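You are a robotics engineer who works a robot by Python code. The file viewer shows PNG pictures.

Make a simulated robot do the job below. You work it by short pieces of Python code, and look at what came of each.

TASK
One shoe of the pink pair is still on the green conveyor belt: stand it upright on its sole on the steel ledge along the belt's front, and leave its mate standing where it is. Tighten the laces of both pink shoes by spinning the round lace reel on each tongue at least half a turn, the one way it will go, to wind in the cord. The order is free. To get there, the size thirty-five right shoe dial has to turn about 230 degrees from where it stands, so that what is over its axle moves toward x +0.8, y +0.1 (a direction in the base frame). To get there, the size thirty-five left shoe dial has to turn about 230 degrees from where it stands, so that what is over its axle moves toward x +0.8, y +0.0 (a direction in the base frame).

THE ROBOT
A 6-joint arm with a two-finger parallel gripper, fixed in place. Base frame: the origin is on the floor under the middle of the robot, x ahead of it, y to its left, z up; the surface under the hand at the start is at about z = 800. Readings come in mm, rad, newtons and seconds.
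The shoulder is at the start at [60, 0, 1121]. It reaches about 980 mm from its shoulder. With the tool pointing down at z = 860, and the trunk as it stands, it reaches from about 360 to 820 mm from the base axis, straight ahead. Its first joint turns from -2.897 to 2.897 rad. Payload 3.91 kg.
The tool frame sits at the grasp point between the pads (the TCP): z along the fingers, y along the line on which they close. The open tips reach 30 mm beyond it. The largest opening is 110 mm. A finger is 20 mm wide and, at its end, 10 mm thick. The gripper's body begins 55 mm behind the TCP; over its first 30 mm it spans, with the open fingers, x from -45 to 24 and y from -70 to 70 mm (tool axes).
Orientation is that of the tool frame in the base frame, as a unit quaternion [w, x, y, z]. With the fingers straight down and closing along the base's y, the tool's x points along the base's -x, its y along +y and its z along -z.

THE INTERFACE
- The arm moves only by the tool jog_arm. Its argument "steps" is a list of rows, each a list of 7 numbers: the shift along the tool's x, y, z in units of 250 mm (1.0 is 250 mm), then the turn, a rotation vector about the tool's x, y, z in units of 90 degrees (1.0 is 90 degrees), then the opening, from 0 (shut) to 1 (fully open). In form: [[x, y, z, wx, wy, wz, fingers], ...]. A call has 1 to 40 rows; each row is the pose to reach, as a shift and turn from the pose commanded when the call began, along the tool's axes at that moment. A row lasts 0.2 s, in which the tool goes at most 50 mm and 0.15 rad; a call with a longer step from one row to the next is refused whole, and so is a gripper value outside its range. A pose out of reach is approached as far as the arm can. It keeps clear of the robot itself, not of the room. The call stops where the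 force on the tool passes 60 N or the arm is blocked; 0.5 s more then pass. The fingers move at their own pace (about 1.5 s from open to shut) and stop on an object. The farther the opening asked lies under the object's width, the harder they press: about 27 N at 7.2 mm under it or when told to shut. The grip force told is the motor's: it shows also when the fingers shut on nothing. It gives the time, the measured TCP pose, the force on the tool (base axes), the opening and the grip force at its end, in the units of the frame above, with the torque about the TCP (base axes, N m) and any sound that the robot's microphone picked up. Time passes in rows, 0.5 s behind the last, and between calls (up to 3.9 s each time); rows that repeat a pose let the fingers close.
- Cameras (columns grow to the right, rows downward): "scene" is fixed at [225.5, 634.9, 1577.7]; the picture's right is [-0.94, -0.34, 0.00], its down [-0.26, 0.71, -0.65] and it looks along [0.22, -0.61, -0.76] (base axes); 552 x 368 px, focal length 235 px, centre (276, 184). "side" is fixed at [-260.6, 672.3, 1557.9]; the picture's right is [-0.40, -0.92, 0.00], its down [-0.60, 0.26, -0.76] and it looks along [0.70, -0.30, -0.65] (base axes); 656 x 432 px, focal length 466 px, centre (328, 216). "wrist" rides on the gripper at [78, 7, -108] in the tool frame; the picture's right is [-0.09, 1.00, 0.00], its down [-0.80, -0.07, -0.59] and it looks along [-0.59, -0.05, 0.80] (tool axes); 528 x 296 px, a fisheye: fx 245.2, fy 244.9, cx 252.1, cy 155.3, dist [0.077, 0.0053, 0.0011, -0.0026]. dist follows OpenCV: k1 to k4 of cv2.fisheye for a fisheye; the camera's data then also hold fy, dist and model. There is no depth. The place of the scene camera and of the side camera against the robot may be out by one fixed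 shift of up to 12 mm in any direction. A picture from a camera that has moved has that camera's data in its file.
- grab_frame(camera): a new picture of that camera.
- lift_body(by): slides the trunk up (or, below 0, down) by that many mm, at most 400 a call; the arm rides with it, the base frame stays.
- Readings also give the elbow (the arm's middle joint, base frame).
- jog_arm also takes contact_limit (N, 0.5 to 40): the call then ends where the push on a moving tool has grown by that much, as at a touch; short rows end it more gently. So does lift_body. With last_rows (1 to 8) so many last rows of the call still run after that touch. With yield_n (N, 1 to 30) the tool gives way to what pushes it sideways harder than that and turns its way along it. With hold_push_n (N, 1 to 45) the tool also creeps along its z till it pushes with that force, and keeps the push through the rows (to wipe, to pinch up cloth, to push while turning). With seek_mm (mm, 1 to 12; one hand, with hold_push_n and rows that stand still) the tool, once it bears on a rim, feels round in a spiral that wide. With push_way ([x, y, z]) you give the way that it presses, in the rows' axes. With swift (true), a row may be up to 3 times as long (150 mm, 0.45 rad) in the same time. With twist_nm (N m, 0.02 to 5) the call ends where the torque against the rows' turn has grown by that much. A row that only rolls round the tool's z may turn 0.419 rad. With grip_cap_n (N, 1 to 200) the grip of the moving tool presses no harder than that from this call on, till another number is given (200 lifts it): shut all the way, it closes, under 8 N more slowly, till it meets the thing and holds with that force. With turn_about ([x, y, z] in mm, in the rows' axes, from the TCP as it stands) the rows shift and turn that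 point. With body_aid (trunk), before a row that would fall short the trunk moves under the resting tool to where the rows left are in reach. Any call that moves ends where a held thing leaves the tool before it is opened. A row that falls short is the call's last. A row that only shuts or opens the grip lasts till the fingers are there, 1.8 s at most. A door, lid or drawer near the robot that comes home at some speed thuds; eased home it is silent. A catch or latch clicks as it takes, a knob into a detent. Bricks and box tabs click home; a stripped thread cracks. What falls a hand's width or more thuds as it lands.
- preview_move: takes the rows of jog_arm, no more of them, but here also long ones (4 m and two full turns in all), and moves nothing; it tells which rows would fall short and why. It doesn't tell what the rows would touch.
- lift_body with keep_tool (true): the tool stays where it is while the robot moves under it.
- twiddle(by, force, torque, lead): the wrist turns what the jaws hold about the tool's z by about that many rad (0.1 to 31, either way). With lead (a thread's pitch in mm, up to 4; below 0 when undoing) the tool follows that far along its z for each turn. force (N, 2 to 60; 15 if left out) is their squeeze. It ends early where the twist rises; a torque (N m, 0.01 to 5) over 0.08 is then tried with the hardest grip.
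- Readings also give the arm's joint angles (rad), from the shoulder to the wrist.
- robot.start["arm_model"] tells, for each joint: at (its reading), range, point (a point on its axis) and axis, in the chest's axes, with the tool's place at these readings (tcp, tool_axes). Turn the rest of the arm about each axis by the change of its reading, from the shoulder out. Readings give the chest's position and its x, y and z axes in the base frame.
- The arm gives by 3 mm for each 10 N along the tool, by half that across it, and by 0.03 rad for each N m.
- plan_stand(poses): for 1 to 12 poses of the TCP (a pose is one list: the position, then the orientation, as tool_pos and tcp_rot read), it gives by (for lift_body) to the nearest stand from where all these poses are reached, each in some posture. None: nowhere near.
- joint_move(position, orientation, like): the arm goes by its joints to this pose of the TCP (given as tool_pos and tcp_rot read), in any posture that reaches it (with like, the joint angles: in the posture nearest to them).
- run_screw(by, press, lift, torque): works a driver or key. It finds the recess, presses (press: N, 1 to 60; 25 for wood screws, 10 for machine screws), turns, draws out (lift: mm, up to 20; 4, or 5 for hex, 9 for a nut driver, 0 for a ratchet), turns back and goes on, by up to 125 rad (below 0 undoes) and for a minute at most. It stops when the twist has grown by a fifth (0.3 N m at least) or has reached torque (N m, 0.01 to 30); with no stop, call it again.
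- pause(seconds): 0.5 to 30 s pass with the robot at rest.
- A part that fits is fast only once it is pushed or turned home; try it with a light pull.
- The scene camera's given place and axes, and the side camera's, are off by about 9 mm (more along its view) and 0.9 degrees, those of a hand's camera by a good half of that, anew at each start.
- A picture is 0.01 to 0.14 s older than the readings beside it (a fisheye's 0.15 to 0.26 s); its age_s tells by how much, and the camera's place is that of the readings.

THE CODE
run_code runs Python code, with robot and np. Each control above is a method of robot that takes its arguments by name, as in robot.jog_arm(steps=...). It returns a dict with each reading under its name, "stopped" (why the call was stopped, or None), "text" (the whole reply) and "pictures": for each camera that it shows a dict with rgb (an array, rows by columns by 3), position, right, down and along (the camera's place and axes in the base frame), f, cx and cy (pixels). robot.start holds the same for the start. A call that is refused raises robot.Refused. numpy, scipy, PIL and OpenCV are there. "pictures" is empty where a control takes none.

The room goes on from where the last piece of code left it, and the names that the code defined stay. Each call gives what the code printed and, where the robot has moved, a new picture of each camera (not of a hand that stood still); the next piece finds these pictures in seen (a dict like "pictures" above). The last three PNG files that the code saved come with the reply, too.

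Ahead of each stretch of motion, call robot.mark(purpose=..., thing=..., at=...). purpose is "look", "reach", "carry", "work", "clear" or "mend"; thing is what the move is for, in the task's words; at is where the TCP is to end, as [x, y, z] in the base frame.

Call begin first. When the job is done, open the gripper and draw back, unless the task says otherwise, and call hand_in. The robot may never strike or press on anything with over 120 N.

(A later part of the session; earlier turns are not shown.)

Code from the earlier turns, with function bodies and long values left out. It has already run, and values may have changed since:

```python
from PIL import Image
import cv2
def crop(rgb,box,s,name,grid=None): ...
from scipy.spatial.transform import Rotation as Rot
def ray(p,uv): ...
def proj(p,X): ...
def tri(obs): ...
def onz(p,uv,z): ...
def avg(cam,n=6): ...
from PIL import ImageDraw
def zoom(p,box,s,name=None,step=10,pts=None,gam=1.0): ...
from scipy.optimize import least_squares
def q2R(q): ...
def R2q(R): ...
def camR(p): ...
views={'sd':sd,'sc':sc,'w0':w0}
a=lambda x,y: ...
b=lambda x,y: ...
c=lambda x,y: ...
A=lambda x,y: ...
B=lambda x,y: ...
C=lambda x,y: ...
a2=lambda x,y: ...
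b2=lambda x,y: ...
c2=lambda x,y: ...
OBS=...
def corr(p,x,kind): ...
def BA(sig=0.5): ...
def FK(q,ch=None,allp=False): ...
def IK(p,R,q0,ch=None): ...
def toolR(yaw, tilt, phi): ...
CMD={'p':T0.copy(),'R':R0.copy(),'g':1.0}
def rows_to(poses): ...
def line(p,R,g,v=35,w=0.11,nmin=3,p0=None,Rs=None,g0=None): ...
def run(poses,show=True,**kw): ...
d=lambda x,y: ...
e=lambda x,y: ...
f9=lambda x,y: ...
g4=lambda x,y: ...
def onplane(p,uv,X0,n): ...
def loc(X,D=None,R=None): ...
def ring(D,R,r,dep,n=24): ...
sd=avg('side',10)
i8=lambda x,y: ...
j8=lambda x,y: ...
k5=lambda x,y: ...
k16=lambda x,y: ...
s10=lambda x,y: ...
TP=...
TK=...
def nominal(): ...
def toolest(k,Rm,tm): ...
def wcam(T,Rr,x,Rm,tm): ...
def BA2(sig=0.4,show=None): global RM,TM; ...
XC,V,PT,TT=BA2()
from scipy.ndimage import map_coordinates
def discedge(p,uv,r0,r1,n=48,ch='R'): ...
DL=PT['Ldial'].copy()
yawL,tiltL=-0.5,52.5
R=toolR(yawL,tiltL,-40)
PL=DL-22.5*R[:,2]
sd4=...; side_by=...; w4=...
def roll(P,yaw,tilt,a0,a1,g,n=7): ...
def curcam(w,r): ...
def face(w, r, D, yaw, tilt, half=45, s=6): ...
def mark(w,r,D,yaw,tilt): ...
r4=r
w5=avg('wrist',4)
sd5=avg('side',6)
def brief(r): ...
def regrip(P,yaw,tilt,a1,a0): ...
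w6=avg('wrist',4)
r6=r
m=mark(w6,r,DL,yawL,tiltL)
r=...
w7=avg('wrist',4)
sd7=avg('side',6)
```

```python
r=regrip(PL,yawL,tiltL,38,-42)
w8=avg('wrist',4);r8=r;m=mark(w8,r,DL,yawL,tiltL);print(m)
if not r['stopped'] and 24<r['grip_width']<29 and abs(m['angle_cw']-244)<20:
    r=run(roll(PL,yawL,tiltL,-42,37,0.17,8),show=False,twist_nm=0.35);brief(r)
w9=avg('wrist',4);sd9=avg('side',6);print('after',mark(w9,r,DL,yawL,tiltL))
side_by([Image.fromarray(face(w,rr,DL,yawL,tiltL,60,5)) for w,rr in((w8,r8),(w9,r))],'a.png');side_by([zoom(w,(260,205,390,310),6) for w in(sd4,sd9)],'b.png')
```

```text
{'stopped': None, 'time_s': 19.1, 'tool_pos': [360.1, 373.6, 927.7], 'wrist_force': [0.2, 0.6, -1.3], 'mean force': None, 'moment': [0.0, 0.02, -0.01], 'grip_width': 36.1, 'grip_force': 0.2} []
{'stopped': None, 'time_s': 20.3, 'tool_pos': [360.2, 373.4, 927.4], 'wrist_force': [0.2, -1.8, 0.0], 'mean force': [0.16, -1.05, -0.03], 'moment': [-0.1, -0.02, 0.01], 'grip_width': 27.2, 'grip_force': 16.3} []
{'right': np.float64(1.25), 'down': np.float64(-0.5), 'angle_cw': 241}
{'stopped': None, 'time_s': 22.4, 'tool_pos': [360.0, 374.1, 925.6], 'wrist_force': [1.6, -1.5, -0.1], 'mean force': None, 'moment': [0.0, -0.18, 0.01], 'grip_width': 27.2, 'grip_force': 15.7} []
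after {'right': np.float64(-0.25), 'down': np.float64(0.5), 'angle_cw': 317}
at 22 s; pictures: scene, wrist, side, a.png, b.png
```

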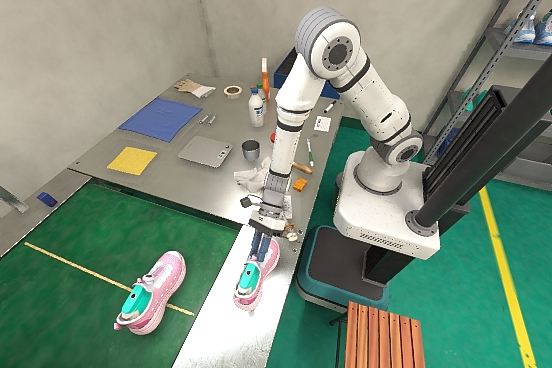

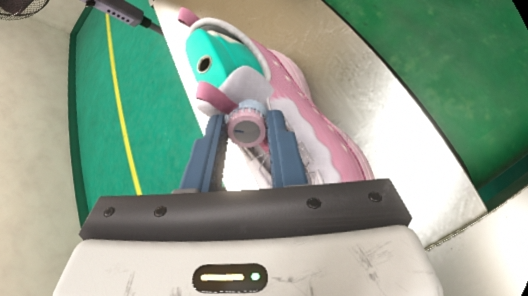

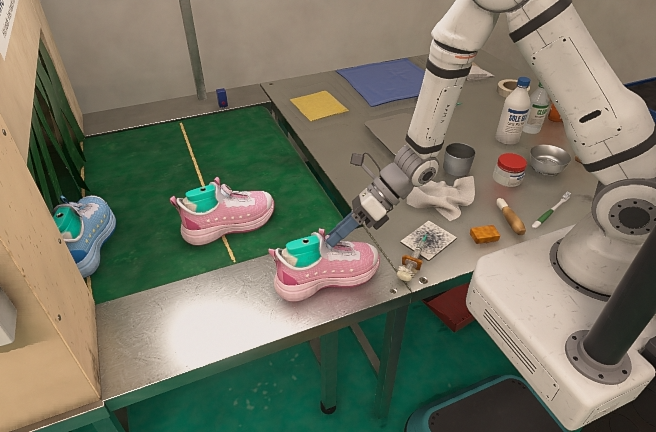

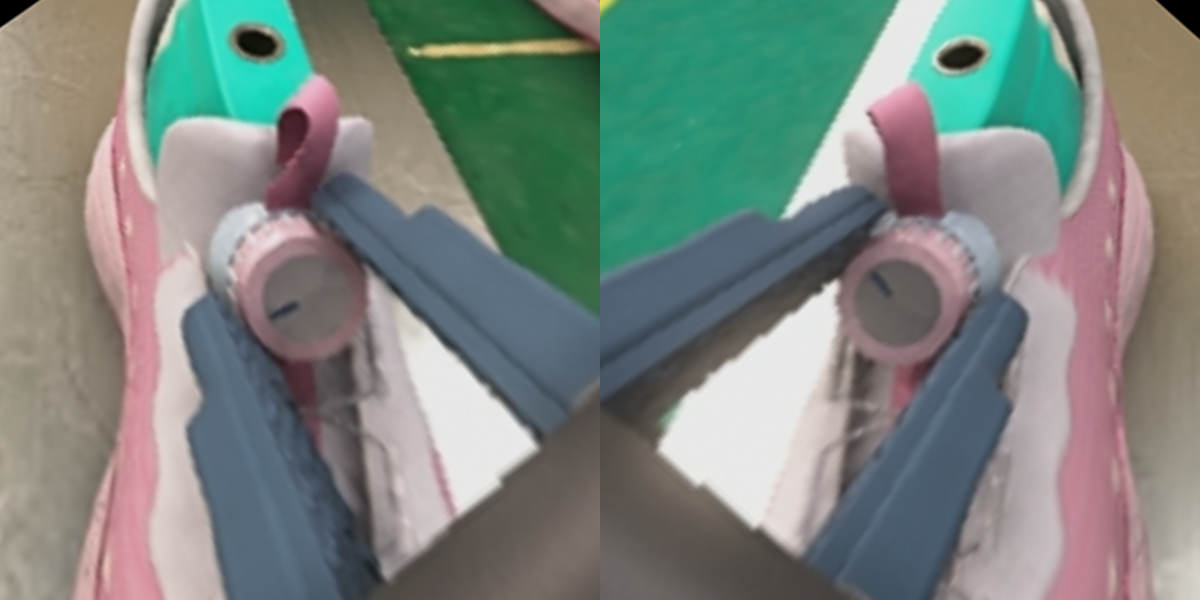

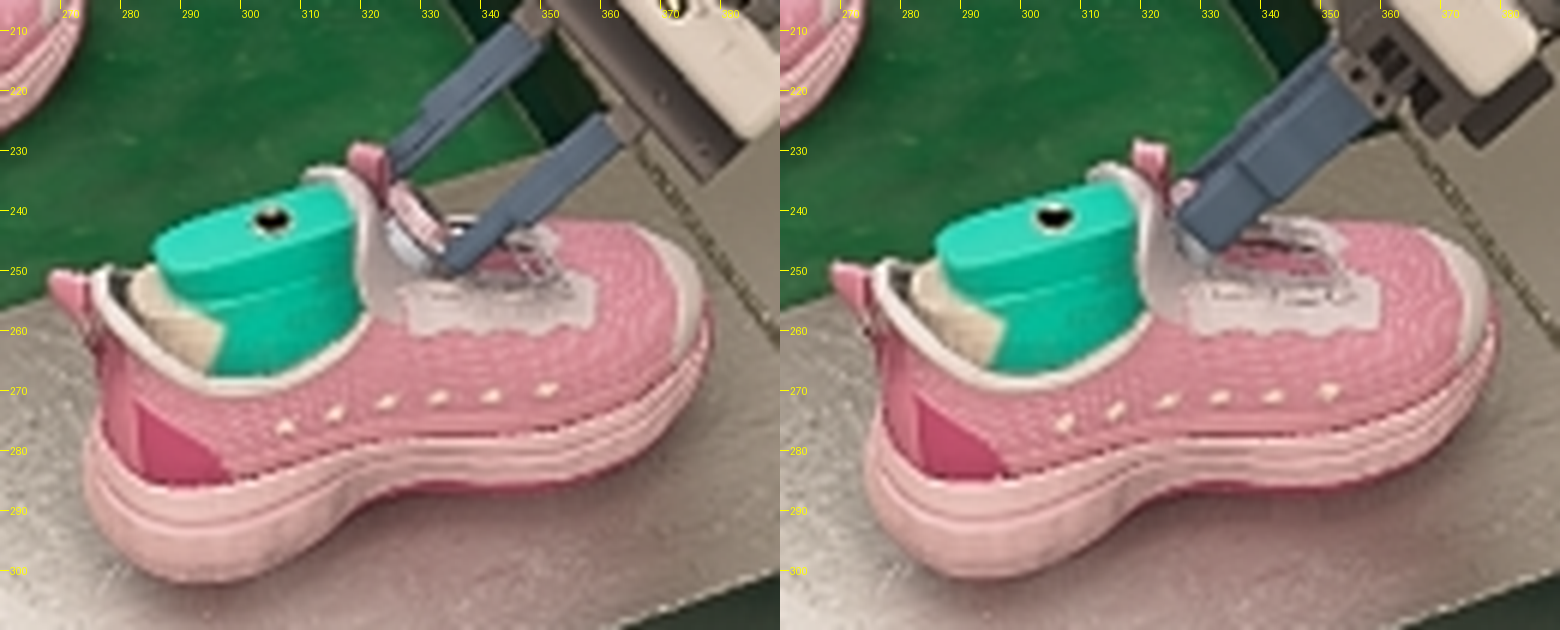

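```python
r=run([(PL,toolR(yawL,tiltL,43),0.17)],show=False,twist_nm=0.35);brief(r)
def bez(P,R1_,g,v=38,w=0.13,r0=0.,r1=1.,g_at=0.,ramp=.2):
    P=[CMD['p']]+[np.array(p,float) for p in P];from math import comb
    u=np.linspace(0,1,400);n_=len(P)-1;Cv=sum(comb(n_,i)*((1-u)**(n_-i)*u**i)[:,None]*P[i] for i in range(n_+1))
    L=np.r_[0,np.cumsum(np.linalg.norm(np.diff(Cv,axis=0),axis=1))];rv=Rot.from_matrix(CMD['R'].T@R1_).as_rotvec()
    n=int(max(3,np.ceil(L[-1]/v/(1-ramp)),np.ceil(np.linalg.norm(rv)/w/(1-ramp)/(r1-r0))))
    t=(np.arange(n)+.5)/n;vel=np.minimum(1,np.minimum(t,1-t)/ramp);s=np.cumsum(vel)/vel.sum()
    return [(np.array([np.interp(k*L[-1],L,Cv[:,j]) for j in range(3)]),CMD['R']@Rot.from_rotvec(rv*np.clip((k-r0)/(r1-r0),0,1)).as_matrix(),g if k>=g_at else CMD['g']) for k in s]
robot.mark(purpose='clear',thing='lace reel of the pink shoe on the ledge',at=[float(x) for x in PL])
r=run([(PL,toolR(yawL,tiltL,43),0.36)]*2,show=False);brief(r)
w10=avg('wrist',4);r10=r;print('released',mark(w10,r,DL,yawL,tiltL))
DR=PT['Rdial'].copy();yawR,tiltR=5.5,52.5
R=toolR(yawR,tiltR,-40);zL=toolR(yawL,tiltL,0)[:,2]
ps=bez([PL-105*zL,DR-130*R[:,2],DR-58*R[:,2]],R,0.36,r0=0.08)
print(len(ps),robot.preview_move(steps=[[float(x) for x in r] for r in rows_to(ps)])['text']);print(np.array([p+30*Rr[:,2] for p,Rr,g in ps]).round(0))
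robot.mark(purpose='reach',thing='lace reel of the pink shoe on the belt',at=[float(x) for x in DR-22.5*R[:,2]])
r11=run(ps)
w11=avg('wrist');sd11=avg('side',10);print(mark(w11,r11,DR,yawR,tiltR))
zoom(w11,(120,0,400,210),5,'a.png',20)
zoom(sd11,(165,130,295,250),9,'b.png',10)
Image.fromarray(face(w10,r10,DL,yawL,tiltL,60,5)).save('c.png')
```

```text
{'stopped': None, 'time_s': 23.1, 'tool_pos': [359.1, 373.3, 926.9], 'wrist_force': [1.3, -1.7, -0.3], 'mean force': None, 'moment': [-0.05, -0.19, 0.04], 'grip_width': 27.2, 'grip_force': 15.6} []
{'stopped': None, 'time_s': 23.8, 'tool_pos': [358.9, 373.9, 925.8], 'wrist_force': [0.1, 0.5, 0.0], 'mean force': [0.64, -0.94, -0.4], 'moment': [-0.02, -0.01, -0.01], 'grip_width': 40.0, 'grip_force': 0.0} []
released {'right': np.float64(-1.5), 'down': np.float64(1.0), 'angle_cw': 323}
16 every row is in reach
[[360. 394. 910.]
 [363. 384. 918.]
 [376. 374. 932.]
 [401. 373. 943.]
 [427. 379. 949.]
 [453. 387. 953.]
 [478. 398. 955.]
 [503. 410. 955.]
 [527. 423. 955.]
 [550. 438. 953.]
 [573. 453. 950.]
 [594. 470. 946.]
 [613. 489. 939.]
 [624. 505. 931.]
 [627. 516. 924.]
 [627. 519. 922.]]
time_s: 27.5
tool_pos: [629.5, 497.2, 940.8]
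tcp_rot: [-0.206, 0.34, 0.83, 0.39]
wrist_force: [0.7, 0.4, -0.1]
moment: [0.01, -0.02, -0.03]
grip_width: 40.0
grip_force: 0.1
joint angles: [-0.52, 1.073, 0.0, 1.211, 1.241, 0.867, 0.428]
elbow: [379.8, 184.1, 1278.0]
joints allow a turn about the tool's z of: [2.443, -3.316]
trunk travel left (down, up): [-546.0, 64.0]
chest position: [0.9, -0.8, 1120.7]
chest axes: [[1.0, 0.0, -0.0002], [0.0, 1.0, 0.0], [0.0002, 0.0, 1.0]]
err [0.208 1.559 0.858] [ 0.002 -0.001  0.001]
{'right': np.float64(0.25), 'down': np.float64(0.0), 'angle_cw': 94}
at 27 s; pictures: scene, wrist, side, a.png, b.png, c.png
```

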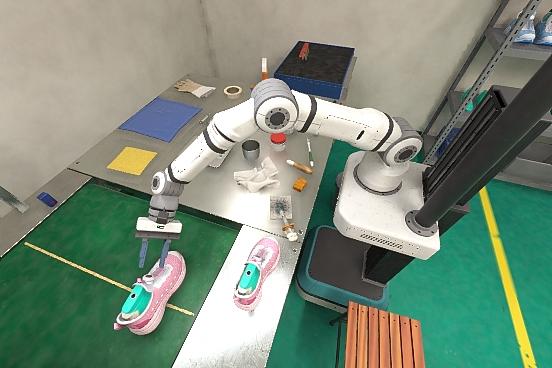

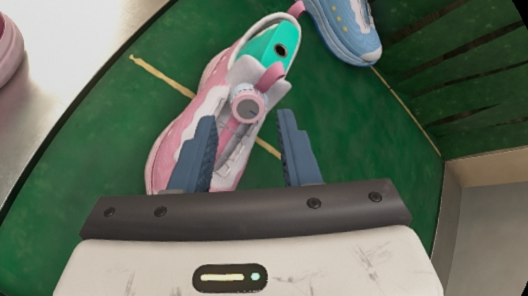

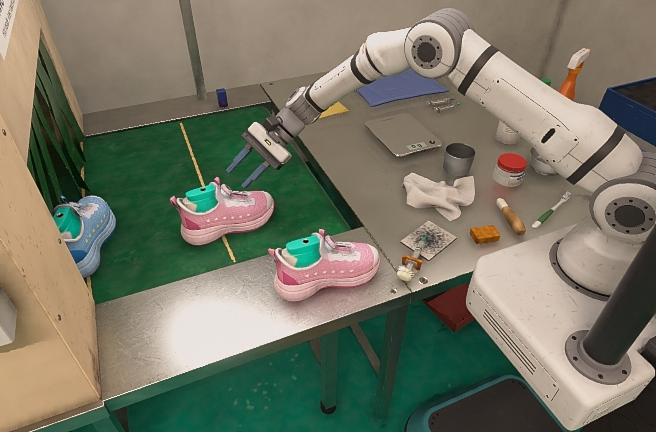

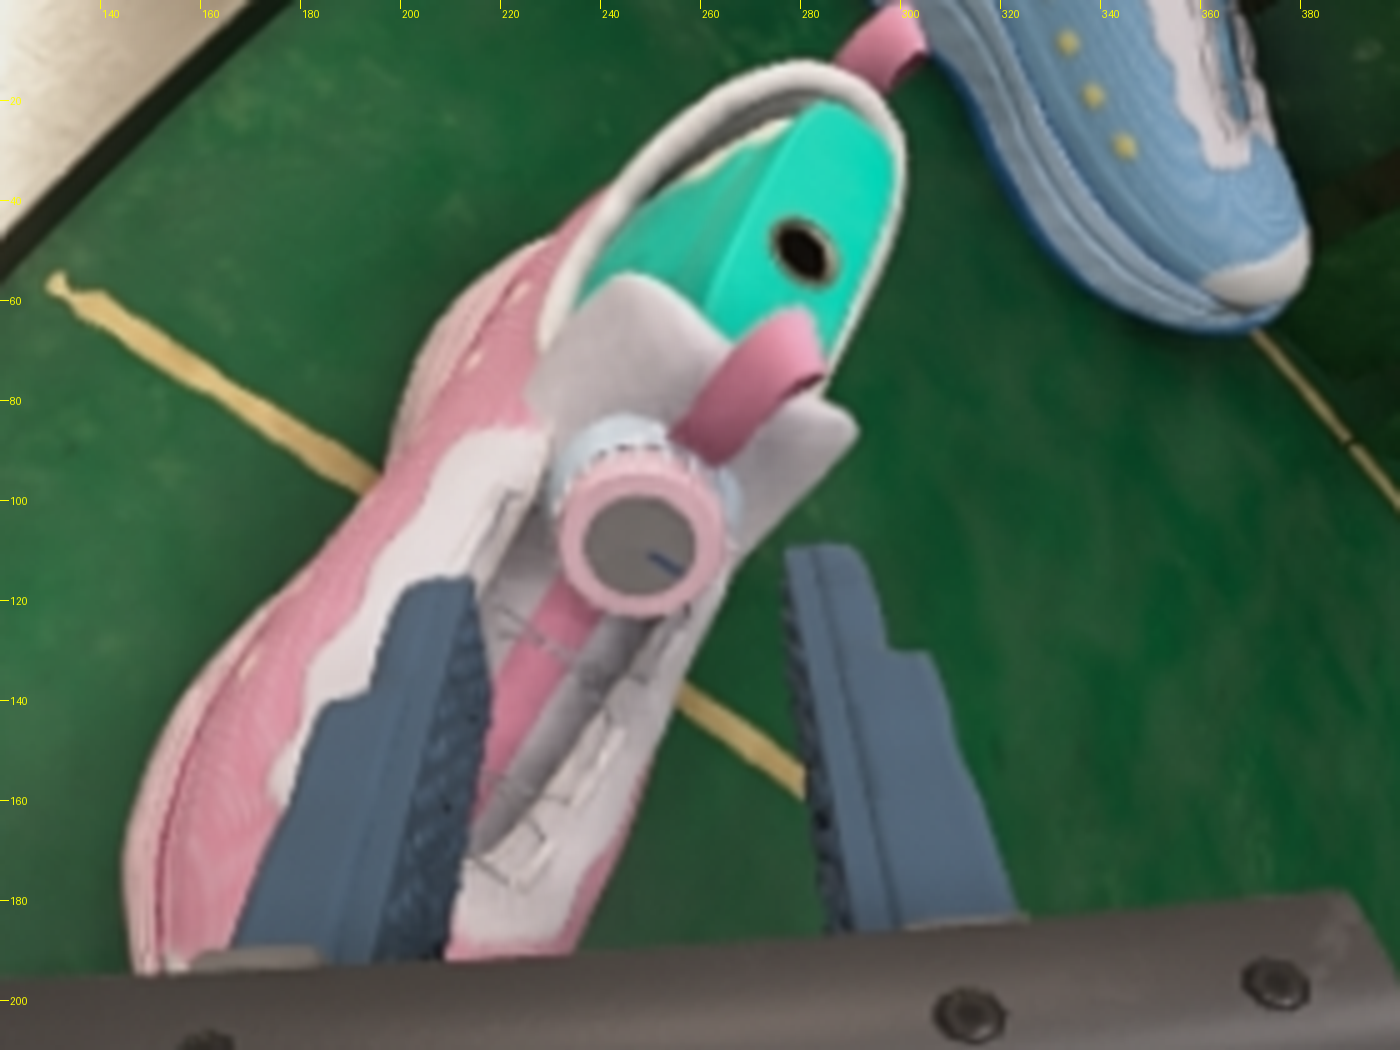

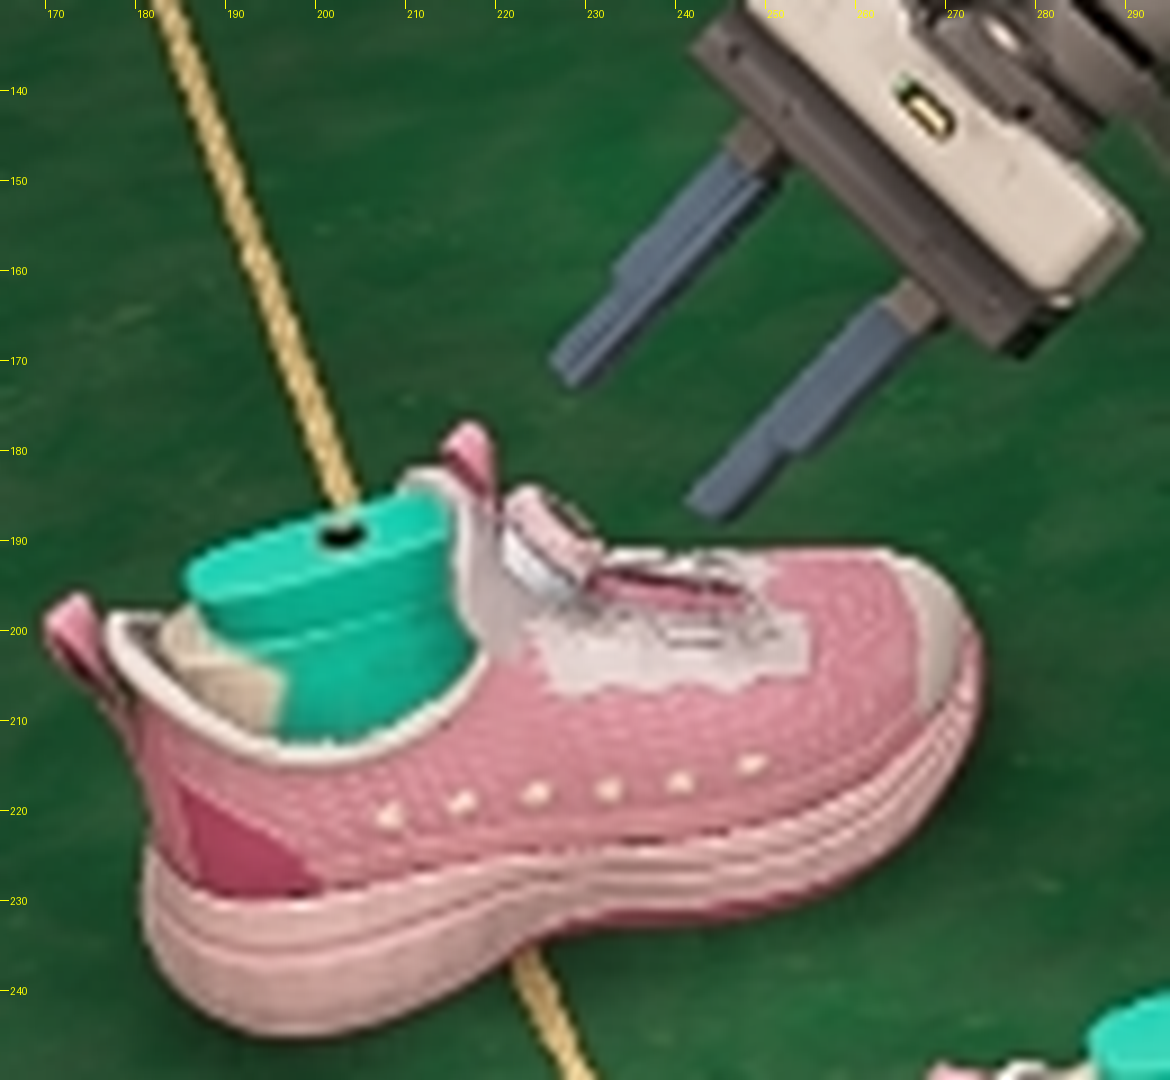

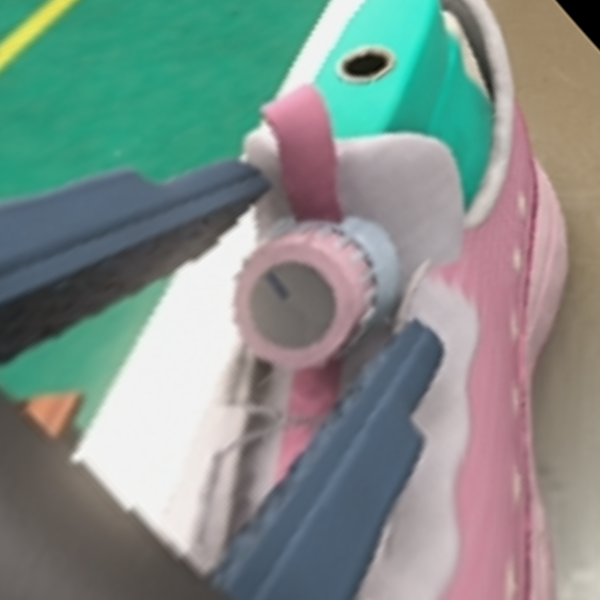

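```python
views['w11']=w11;TP['w11']=(np.array(r11['tool_pos']),q2R(r11['tcp_rot']),CMD['p'].copy(),CMD['R'].copy())
m5=lambda x,y:('w11',(120+x/5,y/5)); s9=lambda x,y:('sd',(165+x/9,130+y/9))
OBS['Rdial'].append(m5(639,545));OBS['Rhole'].append(m5(804,251));OBS['Rst0'].append(m5(519,292));OBS['Rst1'].append(m5(477,359));OBS['Rst5'].append(m5(248,662))
TK+=[('w11',[0,24.5,30],s9(564,377),.5),('w11',[0,-24.5,30],s9(703,512),.5)]
XC,V,PT,TT=BA2()
print('dial in tool',TT['w11'][1].T@(PT['Rdial']-TT['w11'][0]), 'cmd',CMD['R'].T@(PT['Rdial']-CMD['p']))
ed=discedge(w11,OBS['Rdial'][-1][1],8,13.5);D=PT['Rdial']
def f(x):
    Rq=toolR(x[0],x[1],0);L=np.array([Rq.T@(onplane(V['w11'],u,D,Rq[:,2])-D) for u in ed]);return np.hypot(L[:,0]-x[2],L[:,1]-x[3])-x[4]
s=least_squares(f,[0,54,0,0,8.5],loss='soft_l1',f_scale=.15);print(s.x,np.std(s.fun))
side_by([zoom(w,(260,215,390,310),4) for w in(sd,sd9,sd11)],'b.png')
```

```text
[[  2.751  -1.968 -17.994   0.003   0.003  -0.004]
 [  5.473   6.636  -0.094  -0.011   0.01    0.005]
 [  3.912  -0.494  -7.219  -0.008   0.001   0.   ]] 802.0064489968888
[[ 0.011  0.202 -0.059 -0.002 -0.     0.   ]
 [ 0.442 -0.315 -0.267  0.004 -0.001 -0.   ]
 [-0.462  0.093  0.25  -0.     0.001  0.   ]
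 [ 0.017 -0.025  0.062  0.    -0.    -0.   ]]
Rhole [620.6 599.  919. ] [0.7 0.9 0.9] [0.1, 0.5, 0.4, 0.2, 0.3]
Rdial [625.  541.6 904.5] [0.7 0.8 1. ] [0.7, 0.2, 0.5, 0.2, 0.1]
Rheeltab [611.6 667.7 920.6] [1.3 1.  1.5] [0.0, 0.3, 0.2]
Rtab [622.1 563.  939.7] [1.2 0.9 1.4] [0.2, 0.2, 0.2]
yend [493.  574.8 792.3] [1.  1.  1.4] [0.3, 0.1, 0.4, 0.5, 0.3]
Lhole [359.6 448.5 926.9] [0.7 0.8 0.9] [0.4, 0.8, 0.3, 0.1]
Lheeltab [360.7 519.7 927.7] [0.9 1.  1.2] [1.0, 0.5, 0.2]
Ltab [360.3 413.9 948.2] [0.8 1.  0.9] [0.7, 0.2]
scr1 [268.9 286.3 801.9] [0.9 0.8 1.1] [0.1, 0.5, 0.2, 0.2]
scr2 [269.9 211.2 801.8] [0.9 0.9 1.2] [0.2, 0.4, 0.1, 0.2]
scr3 [1334.2  212.5  802. ] [5.8 2.8 1.3] [0.3, 0.3]
corner [479.8 251.  801.2] [1.2 0.8 1.2] [0.3, 1.0, 0.4, 0.1]
card1 [432.4  93.9 802.3] [1.4 1.1 1.3] [0.6, 0.0, 0.2]
card2 [353.4  62.9 802.1] [1.8 1.7 1.3] [0.2, 0.4]
card3 [315.4 166.9 802.1] [1.6 1.4 1.3] [0.2, 0.3]
card4 [393.5 197.6 802.3] [1.1 0.9 1.3] [0.7, 0.5, 0.1]
cup [ 598.  -106.7  862.4] [2.4 2.1 3.2] [0.2, 0.6, 0.3]
Ldial [359.6 391.2 912.2] [0.7 0.8 1. ] [0.2, 0.3, 0.3]
Lst1 [328.9 457.1 861.4] [0.8 0.9 1.1] [0.2, 0.4, 0.3]
Lst2 [330.1 438.7 858.5] [0.8 0.9 1.1] [0.2, 0.2, 0.2]
Lst3 [330.5 419.4 856.3] [0.9 0.9 1.1] [0.1, 0.1]
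Rst0 [587.1 604.9 853.2] [0.8 0.9 1.1] [0.0, 0.2, 0.1, 0.1]
Rst1 [588.3 586.6 850.7] [0.8 0.8 1.1] [0.1, 0.1, 0.3, 0.1]
Rst2 [587.8 566.8 848. ] [1.2 0.9 1.3] [0.1, 0.1, 0.1]
Rst3 [587.  548.3 844.1] [1.2 0.9 1.3] [0.1, 0.1, 0.1]
Rst4 [586.  529.4 841.5] [1.2 0.9 1.3] [0.1, 0.0, 0.1]
Rst5 [585.9 510.  840.6] [0.7 0.7 1.1] [0.4, 0.1, 0.5, 0.3]
[[-0.2, -0.9], [0.3, -0.8], [0.1, -0.6], [1.5, -0.3], [1.4, 1.8], [-0.2, -0.4], [-0.7, 0.5], [0.3, 0.3], [-0.1, -0.0], [-0.6, -0.8], [-0.0, -0.3], [2.0, -0.7], [-1.2, 0.1], [1.4, -0.8], [-0.9, -0.0], [0.3, 0.3], [-0.6, -0.3], [0.7, 0.1], [-0.0, -0.3]]
dial in tool [-1.149 -0.249 57.447] cmd [-0.102  0.066 58.149]
[ 5.017 51.997 -0.158  0.368  8.708] 0.1031520685511872
at 27 s; pictures: b.png
```

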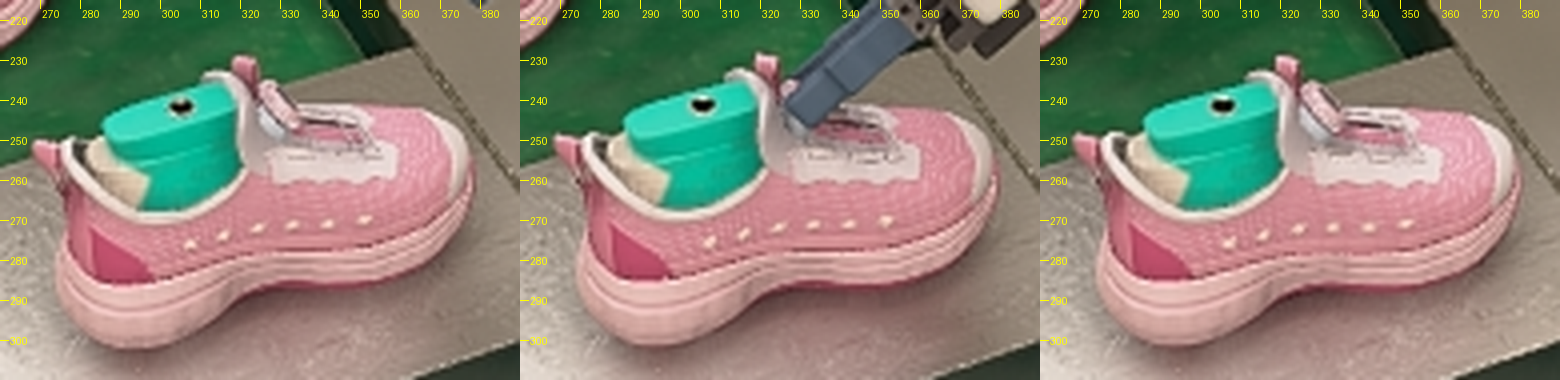

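```python
DR=PT['Rdial'].copy();yawR,tiltR=5.0,52.3
R=toolR(yawR,tiltR,-40);PR=DR-22.7*R[:,2]+np.array([0,-.3,-.5])
robot.mark(purpose='reach',thing='lace reel of the pink shoe on the belt',at=[float(x) for x in PR])
r=run(line(PR,R,0.36,v=8),show=False,contact_limit=4);brief(r)
if not r['stopped']:
    r=run([(PR,R,0.17)]*2,show=False);brief(r)
    w12=avg('wrist',4);r12=r;m=mark(w12,r,DR,yawR,tiltR);print(m)
    if 25<r['grip_width']<28.5:
        robot.mark(purpose='work',thing='lace reel of the pink shoe on the belt',at=[float(x) for x in PR])
        r=run(roll(PR,yawR,tiltR,-40,39,0.17,8),show=False,twist_nm=0.35);brief(r)
    w13=avg('wrist',4);r13=r;sd13=avg('side',6);print('after',mark(w13,r,DR,yawR,tiltR))
    side_by([Image.fromarray(face(w,rr,DR,yawR,tiltR,60,5)) for w,rr in((w12,r12),(w13,r))],'a.png');side_by([zoom(w,(160,160,290,255),6) for w in(sd11,sd13)],'b.png')
```

```text
{'stopped': None, 'time_s': 29.6, 'tool_pos': [625.6, 523.8, 918.2], 'wrist_force': [0.0, -0.5, 0.5], 'mean force': None, 'moment': [0.01, -0.01, 0.0], 'grip_width': 40.0, 'grip_force': 0.0} []
{'stopped': None, 'time_s': 30.8, 'tool_pos': [627.2, 524.4, 919.5], 'wrist_force': [2.5, 2.7, 2.7], 'mean force': [1.57, 1.1, 0.86], 'moment': [0.02, -0.02, 0.0], 'grip_width': 27.1, 'grip_force': 15.9} []
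{'right': np.float64(0.75), 'down': np.float64(-1.0), 'angle_cw': 92}
{'stopped': None, 'time_s': 32.7, 'tool_pos': [628.5, 523.5, 918.6], 'wrist_force': [3.4, 4.3, 2.8], 'mean force': None, 'moment': [0.11, 0.02, -0.06], 'grip_width': 27.1, 'grip_force': 16.2} []
after {'right': np.float64(0.75), 'down': np.float64(1.0), 'angle_cw': 171}
at 33 s; pictures: scene, wrist, side, a.png, b.png
```

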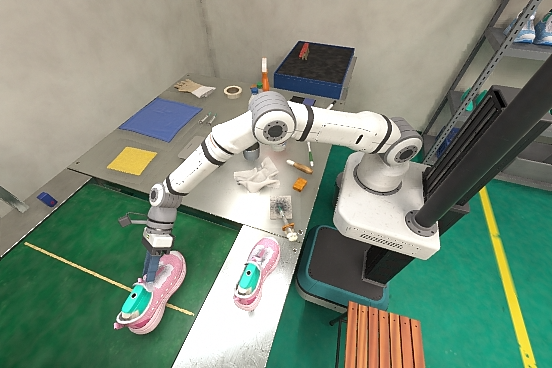

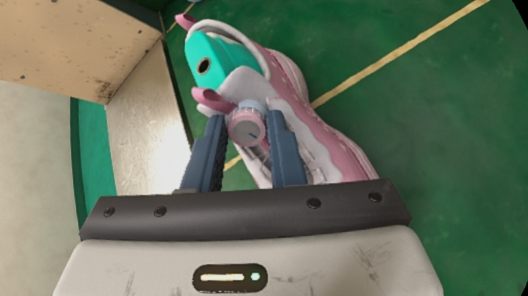

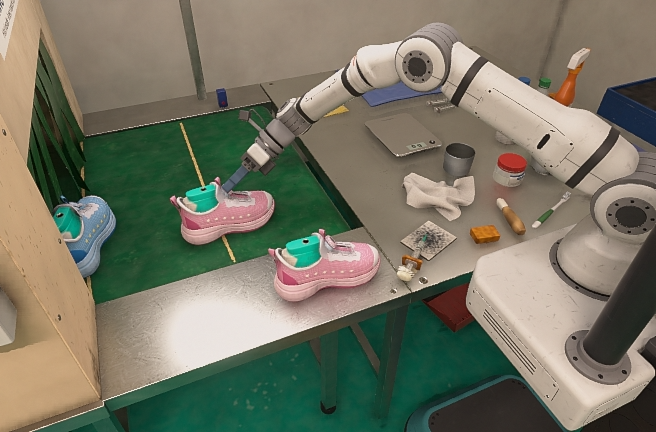

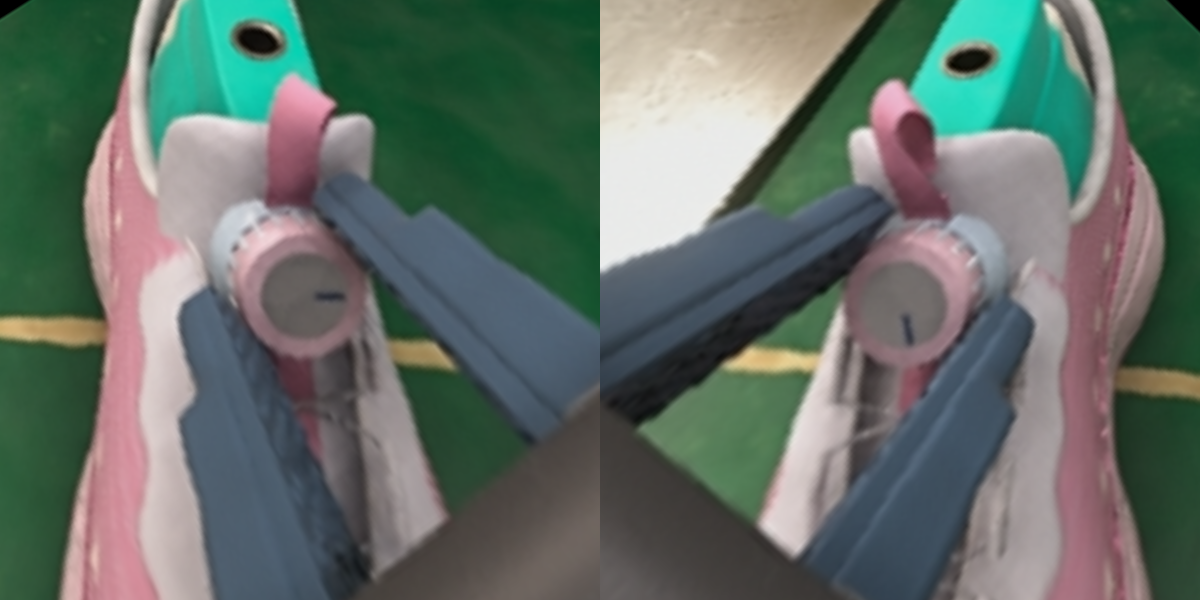

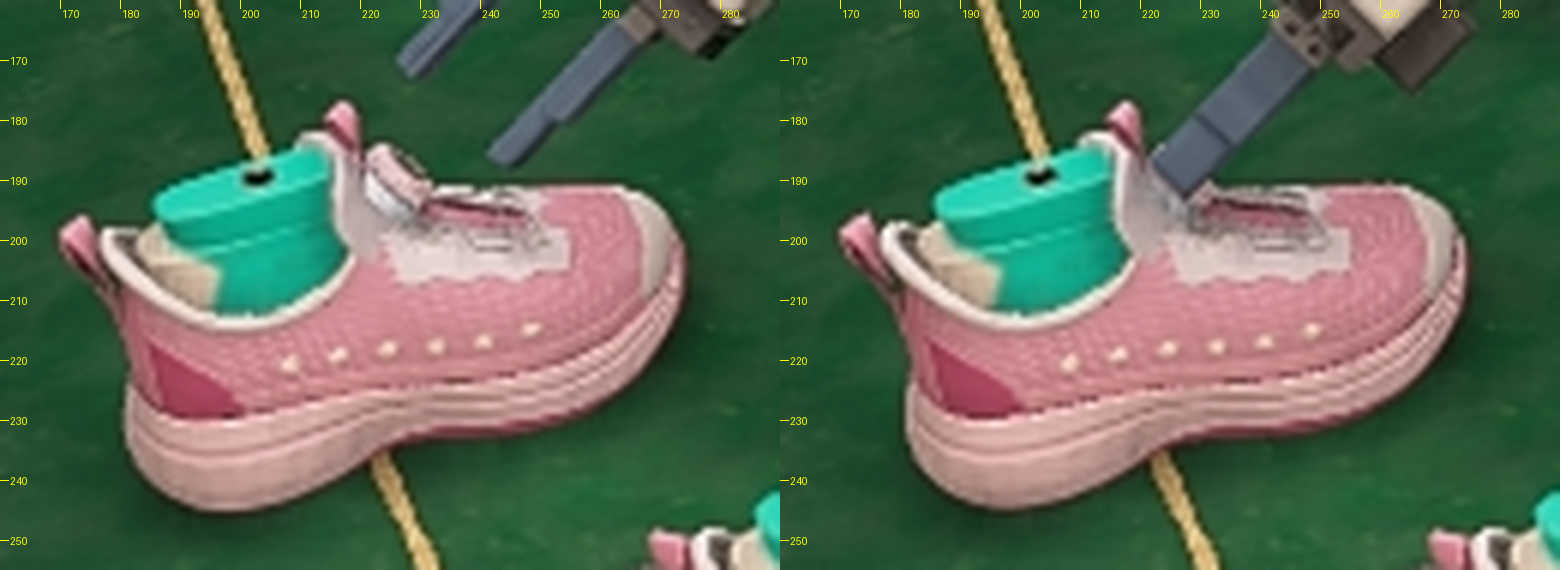

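```python
PR=PR+np.array([.6,.5,.6]);ims=[];exp=171
for k in range(2):
    r=regrip(PR,yawR,tiltR,39,-40)
    w=avg('wrist',4);m=mark(w,r,DR,yawR,tiltR);print(m)
    if r['stopped'] or not 24<r['grip_width']<29 or abs(m['angle_cw']-exp)>15: break
    r=run(roll(PR,yawR,tiltR,-40,39,0.17,8),show=False,twist_nm=0.35);brief(r)
    w=avg('wrist',4);m=mark(w,r,DR,yawR,tiltR);print('after',m);exp+=78
    ims.append(Image.fromarray(face(w,r,DR,yawR,tiltR,60,5)))
    if r['stopped'] or abs(m['angle_cw']-exp)>15 or max(abs(m['right']),abs(m['down']))>3: break
w15,r15=w,r;sd15=avg('side',8);sc15=avg('scene',8)
side_by(ims,'a.png');side_by([zoom(w,(160,160,290,255),6) for w in(sd11,sd15)],'b.png')
```

```text
{'stopped': None, 'time_s': 35.6, 'tool_pos': [627.6, 524.3, 918.0], 'wrist_force': [-0.2, 1.3, -0.9], 'mean force': None, 'moment': [-0.01, 0.02, -0.01], 'grip_width': 35.9, 'grip_force': 0.0} []
{'stopped': None, 'time_s': 36.9, 'tool_pos': [628.1, 525.5, 919.3], 'wrist_force': [-1.0, -0.2, 0.9], 'mean force': [-0.17, -0.02, 0.46], 'moment': [-0.06, 0.06, 0.07], 'grip_width': 26.8, 'grip_force': 15.5} []
{'right': np.float64(1.5), 'down': np.float64(-0.25), 'angle_cw': 172}
{'stopped': None, 'time_s': 38.9, 'tool_pos': [627.6, 525.7, 918.6], 'wrist_force': [1.8, 1.1, 1.3], 'mean force': None, 'moment': [0.08, 0.03, 0.02], 'grip_width': 26.8, 'grip_force': 15.8} []
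after {'right': np.float64(1.0), 'down': np.float64(-0.25), 'angle_cw': 249}
{'stopped': None, 'time_s': 41.2, 'tool_pos': [627.5, 524.0, 919.8], 'wrist_force': [0.1, -0.3, 0.3], 'mean force': None, 'moment': [-0.02, -0.04, -0.03], 'grip_width': 35.9, 'grip_force': 0.1} []
{'stopped': None, 'time_s': 42.3, 'tool_pos': [627.8, 523.8, 919.3], 'wrist_force': [-0.4, 0.0, 1.3], 'mean force': [-0.33, -0.38, 0.28], 'moment': [0.04, 0.02, -0.01], 'grip_width': 27.0, 'grip_force': 15.6} []
{'right': np.float64(1.75), 'down': np.float64(0.25), 'angle_cw': 251}
{'stopped': None, 'time_s': 44.4, 'tool_pos': [629.8, 523.3, 919.9], 'wrist_force': [2.8, 1.6, 1.8], 'mean force': None, 'moment': [0.11, -0.03, 0.03], 'grip_width': 27.0, 'grip_force': 15.8} []
after {'right': np.float64(2.0), 'down': np.float64(0.75), 'angle_cw': 330}
at 44 s; pictures: scene, wrist, side, a.png, b.png
```

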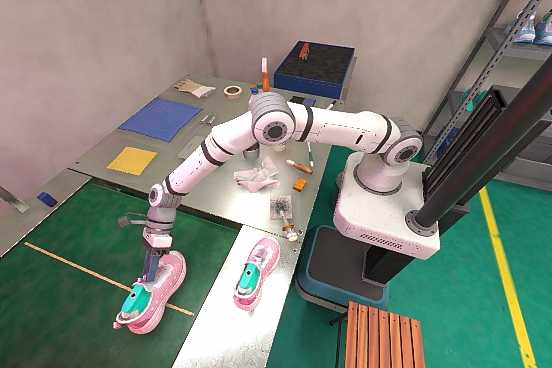

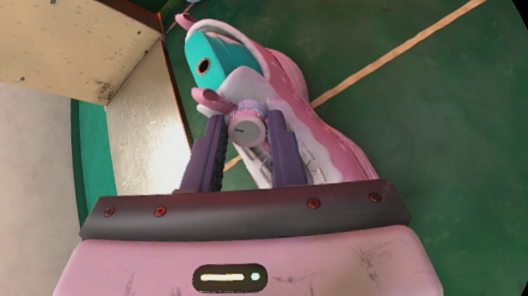

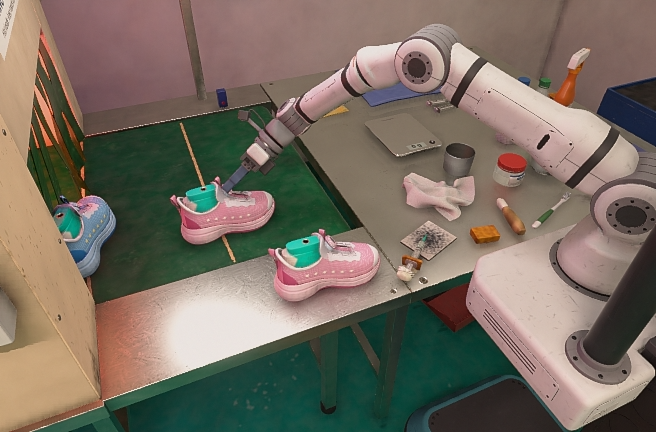

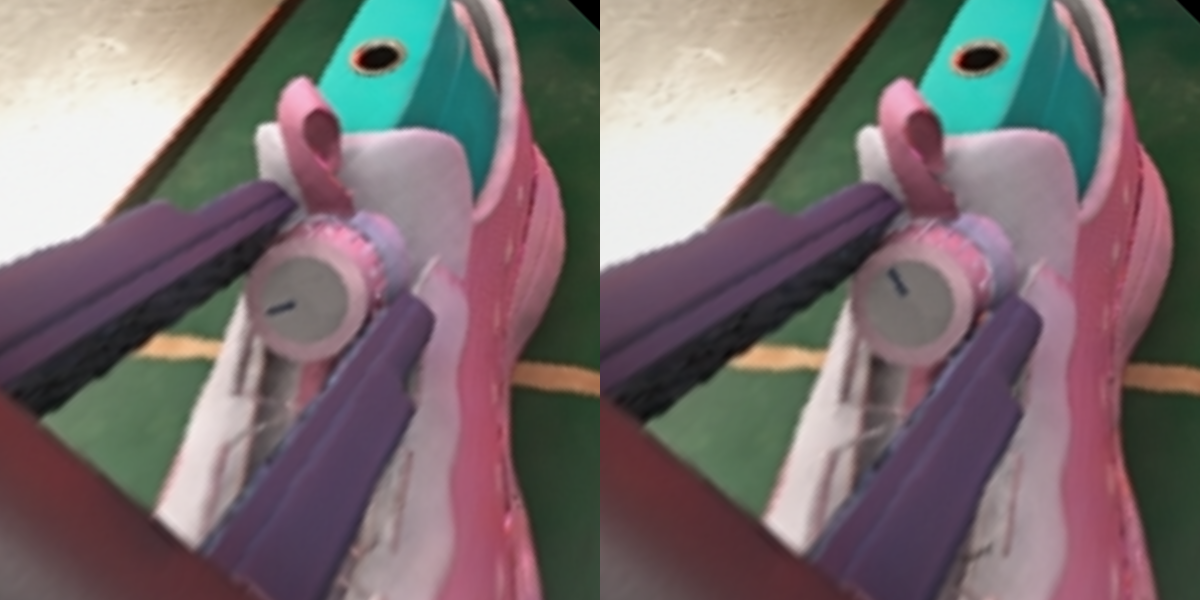

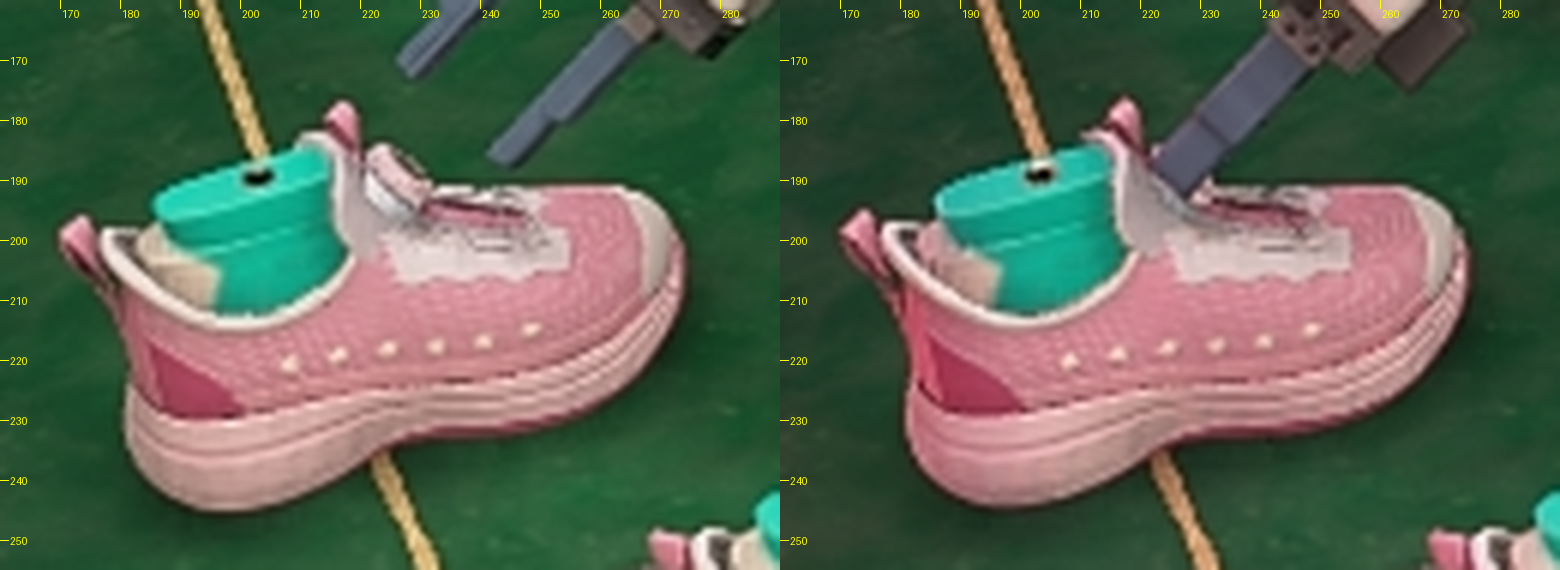

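```python
def ortho(p,rgb,z,x0=220,x1=820,y0=230,y1=930,s=1.3):
    # seen from above: right=-y, up=+x
    xs=x1-np.arange(int((x1-x0)*s))/s;ys=y1-np.arange(int((y1-y0)*s))/s;Y,X=np.meshgrid(ys,xs)
    uv=(proj(p,np.c_[X.ravel(),Y.ravel(),np.full(X.size,z)])-.5).astype(np.float32).reshape(*X.shape,2)
    im=Image.fromarray(cv2.remap(rgb,uv[...,0],uv[...,1],cv2.INTER_CUBIC));dr=ImageDraw.Draw(im)
    for x in range(250,x1,50): dr.line([0,(x1-x)*s,8,(x1-x)*s],fill='yellow');dr.text((10,(x1-x)*s-5),str(x),fill='yellow')
    for y in range(250,y1,50): dr.line([(y1-y)*s,0,(y1-y)*s,8],fill='yellow');dr.text(((y1-y)*s-8,10),str(y),fill='yellow')
    return im
ortho(V['sd'],sd11['rgb'],802).save('a.png')
for uv in [(96,304),(103,400),(250,350),(200,273),(411,292)]: print(uv,onz(V['sd'],uv,802).round(0))
for o in [m5(930,55),m5(1010,210),m5(1100,300),m5(1200,335),m5(1280,315)]: print('blue',onz(V['w11'],o[1],805).round(0))
def sh(u,l,h,O=None,yaw=5.0):
    O=np.array([626.,541.6,793.5]) if O is None else O;y=np.radians(yaw);return O+u*np.array([-np.sin(y),np.cos(y),0])+l*np.array([np.cos(y),np.sin(y),0])+np.array([0,0,h])
# outline of the shoe at several heights from its silhouettes
def mask(p):
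    im=p['rgb'].astype(int);return ((im[...,0]>im[...,1]-5)&(im[...,2]>im[...,1]-22))|((im[...,1]>135)&(im[...,2]>110)&(im[...,0]<90))
cs=[V['w11'],curcam(w12,r12),curcam(w13,r13),V['w2'],dict(V['sd'],rgb=sd11['rgb']),V['sc'],V['w0']]
us=np.arange(-140,150);ls=np.arange(-70,71);U,L=np.meshgrid(us,ls);ims=[]
for h in (20,35,45,60):
    X=sh(U.reshape(-1,1),L.reshape(-1,1),h);ok=np.ones(len(X),bool)
    for j,p in enumerate(cs):
        uv=proj(p,X);mk=mask(p)
        if j<4:
            im=p['rgb'].astype(int);mk=mk|(im[...,2]>im[...,1]-4);mk[180:]=True
        ok&=map_coordinates(mk.astype(float),[uv[:,1]-.5,uv[:,0]-.5],order=1,cval=1)>.5
    ok=ok.reshape(U.shape);ims.append(Image.fromarray((ok*255).astype(np.uint8)).convert('RGB'))
    print(h,'u',U[ok].min(),U[ok].max(),[(u,int(L[:,u+140][ok[:,u+140]].min()),int(L[:,u+140][ok[:,u+140]].max())) for u in(-60,-40,-20,0,10,20,30,40,60,80) if ok[:,u+140].any()])
side_by(ims,'b.png')
```

```text
(96, 304) [479. 870. 802.]
(103, 400) [251. 869. 802.]
(250, 350) [248. 608. 802.]
(200, 273) [481. 655. 802.]
(411, 292) [251. 253. 802.]
blue [647. 839. 805.]
blue [700. 803. 805.]
blue [746. 801. 805.]
blue [794. 832. 805.]
blue [833. 888. 805.]
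20 u -112 129 [(-60, -48, 48), (-40, -50, 49), (-20, -48, 44), (0, -42, 33), (10, -40, 33), (20, -38, 33), (30, -36, 34), (40, -37, 37), (60, -41, 43), (80, -42, 44)]
35 u -109 128 [(-60, -49, 46), (-40, -50, 47), (-20, -47, 44), (0, -41, 36), (10, -40, 34), (20, -37, 34), (30, -37, 37), (40, -39, 41), (60, -42, 45), (80, -41, 38)]
45 u -105 126 [(-60, -49, 40), (-40, -49, 41), (-20, -46, 41), (0, -41, 37), (10, -39, 35), (20, -37, 29), (30, -39, 27), (40, -41, 39), (60, -43, 43), (80, -39, 25)]
60 u -99 122 [(-60, -49, 28), (-40, -49, 31), (-20, -45, 32), (0, -39, 32), (10, -38, 33), (20, -38, 26), (30, -41, 34), (40, -42, 34), (60, -43, 27), (80, -36, 0)]
at 44 s; pictures: a.png, b.png
```

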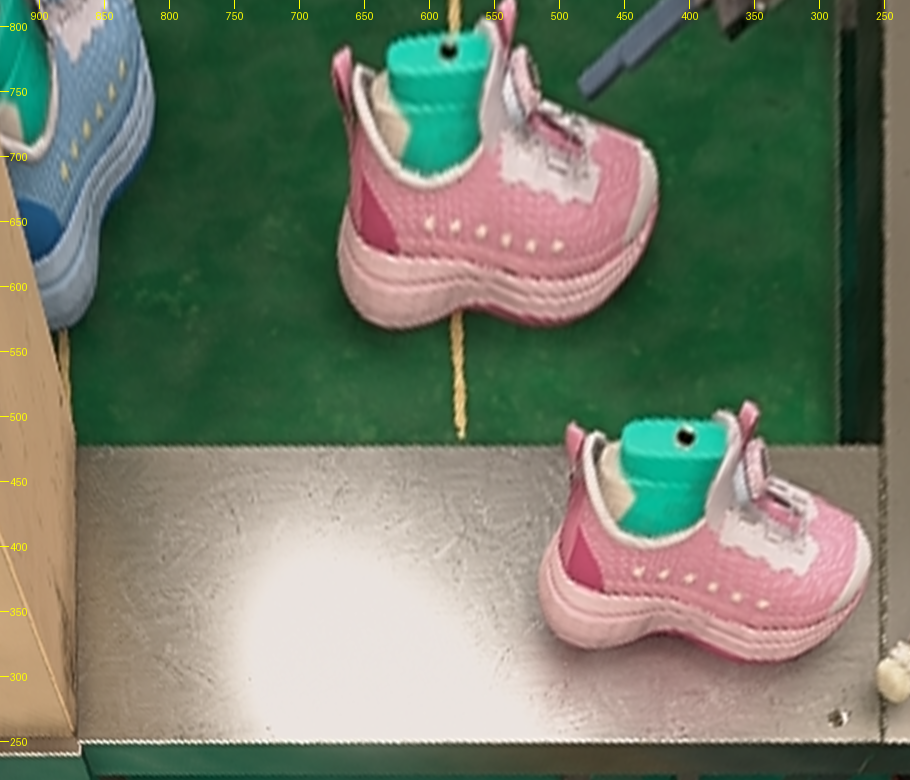

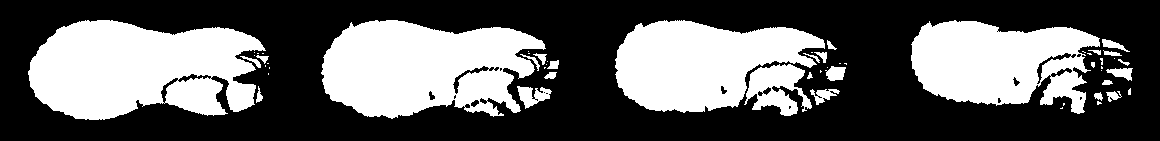

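```python
Rg=toolR(5,38,0);PG=sh(26,-2,40)-30*Rg[:,2];print(PG)
Rp=toolR(0,38,0);PP=np.array([362,695,PG[2]+8.5])
print(robot.plan_stand(poses=[[float(x) for x in list(p)+R2q(Rr)] for p,Rr in((PG,Rg),(PG+[0,0,50],Rg),(PP+[0,0,40],Rp),(PP,Rp))])['text'])
robot.mark(purpose='clear',thing='lace reel of the pink shoe on the belt',at=[float(x) for x in PR])
r=run([(PR,toolR(yawR,tiltR,39),0.36)],show=False);brief(r)
w=avg('wrist',4);print('released',mark(w,r,DR,yawR,tiltR))
pre=PG-28*Rg[:,2]
ps=[]
for a_,s_ in zip([.12,.29,.46,.63,.80,.93,1,1,1,1],[0,0,.02,.06,.14,.3,.52,.75,.92,1]):
    ps.append((PR+(pre-PR)*s_,CMD['R']@Rot.from_rotvec(Rot.from_matrix(CMD['R'].T@Rg).as_rotvec()*a_).as_matrix(),0.93))
print(robot.preview_move(steps=[[float(x) for x in r] for r in rows_to(ps+[(PG,Rg,.93)])])['text'])
robot.mark(purpose='reach',thing='pink shoe on the belt',at=[float(x) for x in PG])
r=run(ps);r16=r
w16=avg('wrist',4);sd16=avg('side',8);sc16=avg('scene',8);print(mark(w16,r,DR,yawR,tiltR))
zoom(w16,(100,0,400,220),4,'a.png',20);zoom(sd16,(160,130,300,255),8,'b.png',20)
```

```text
[623.351 548.927 857.14 ]
by: -100.0
{'stopped': None, 'time_s': 45.1, 'tool_pos': [628.6, 524.4, 918.6], 'wrist_force': [0.0, 0.2, 0.2], 'mean force': [1.77, 0.02, 0.7], 'moment': [-0.02, -0.03, 0.03], 'grip_width': 39.7, 'grip_force': 0.1} []
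released {'right': np.float64(2.25), 'down': np.float64(1.0), 'angle_cw': 320}
every row is in reach
time_s: 47.6
tool_pos: [624.8, 531.0, 878.8]
tcp_rot: [-0.242, 0.64, 0.695, 0.221]
wrist_force: [0.4, 0.5, -0.2]
moment: [0.02, 0.04, 0.02]
grip_width: 102.3
grip_force: 0.0
joint angles: [-0.613, 1.194, 0.0, 1.025, 0.88, 0.766, 1.492]
elbow: [375.2, 220.7, 1234.1]
joints allow a turn about the tool's z of: [1.396, -4.363]
trunk travel left (down, up): [-546.0, 64.0]
chest position: [0.9, -0.7, 1120.7]
chest axes: [[1.0, 0.0, -0.0002], [0.0, 1.0, -0.0001], [0.0002, 0.0001, 1.0]]
err [-0.054 -0.754 -0.405] [-0.     0.005  0.005]
{'right': np.float64(2.0), 'down': np.float64(1.25), 'angle_cw': 323}
at 48 s; pictures: scene, wrist, side, a.png, b.png
```

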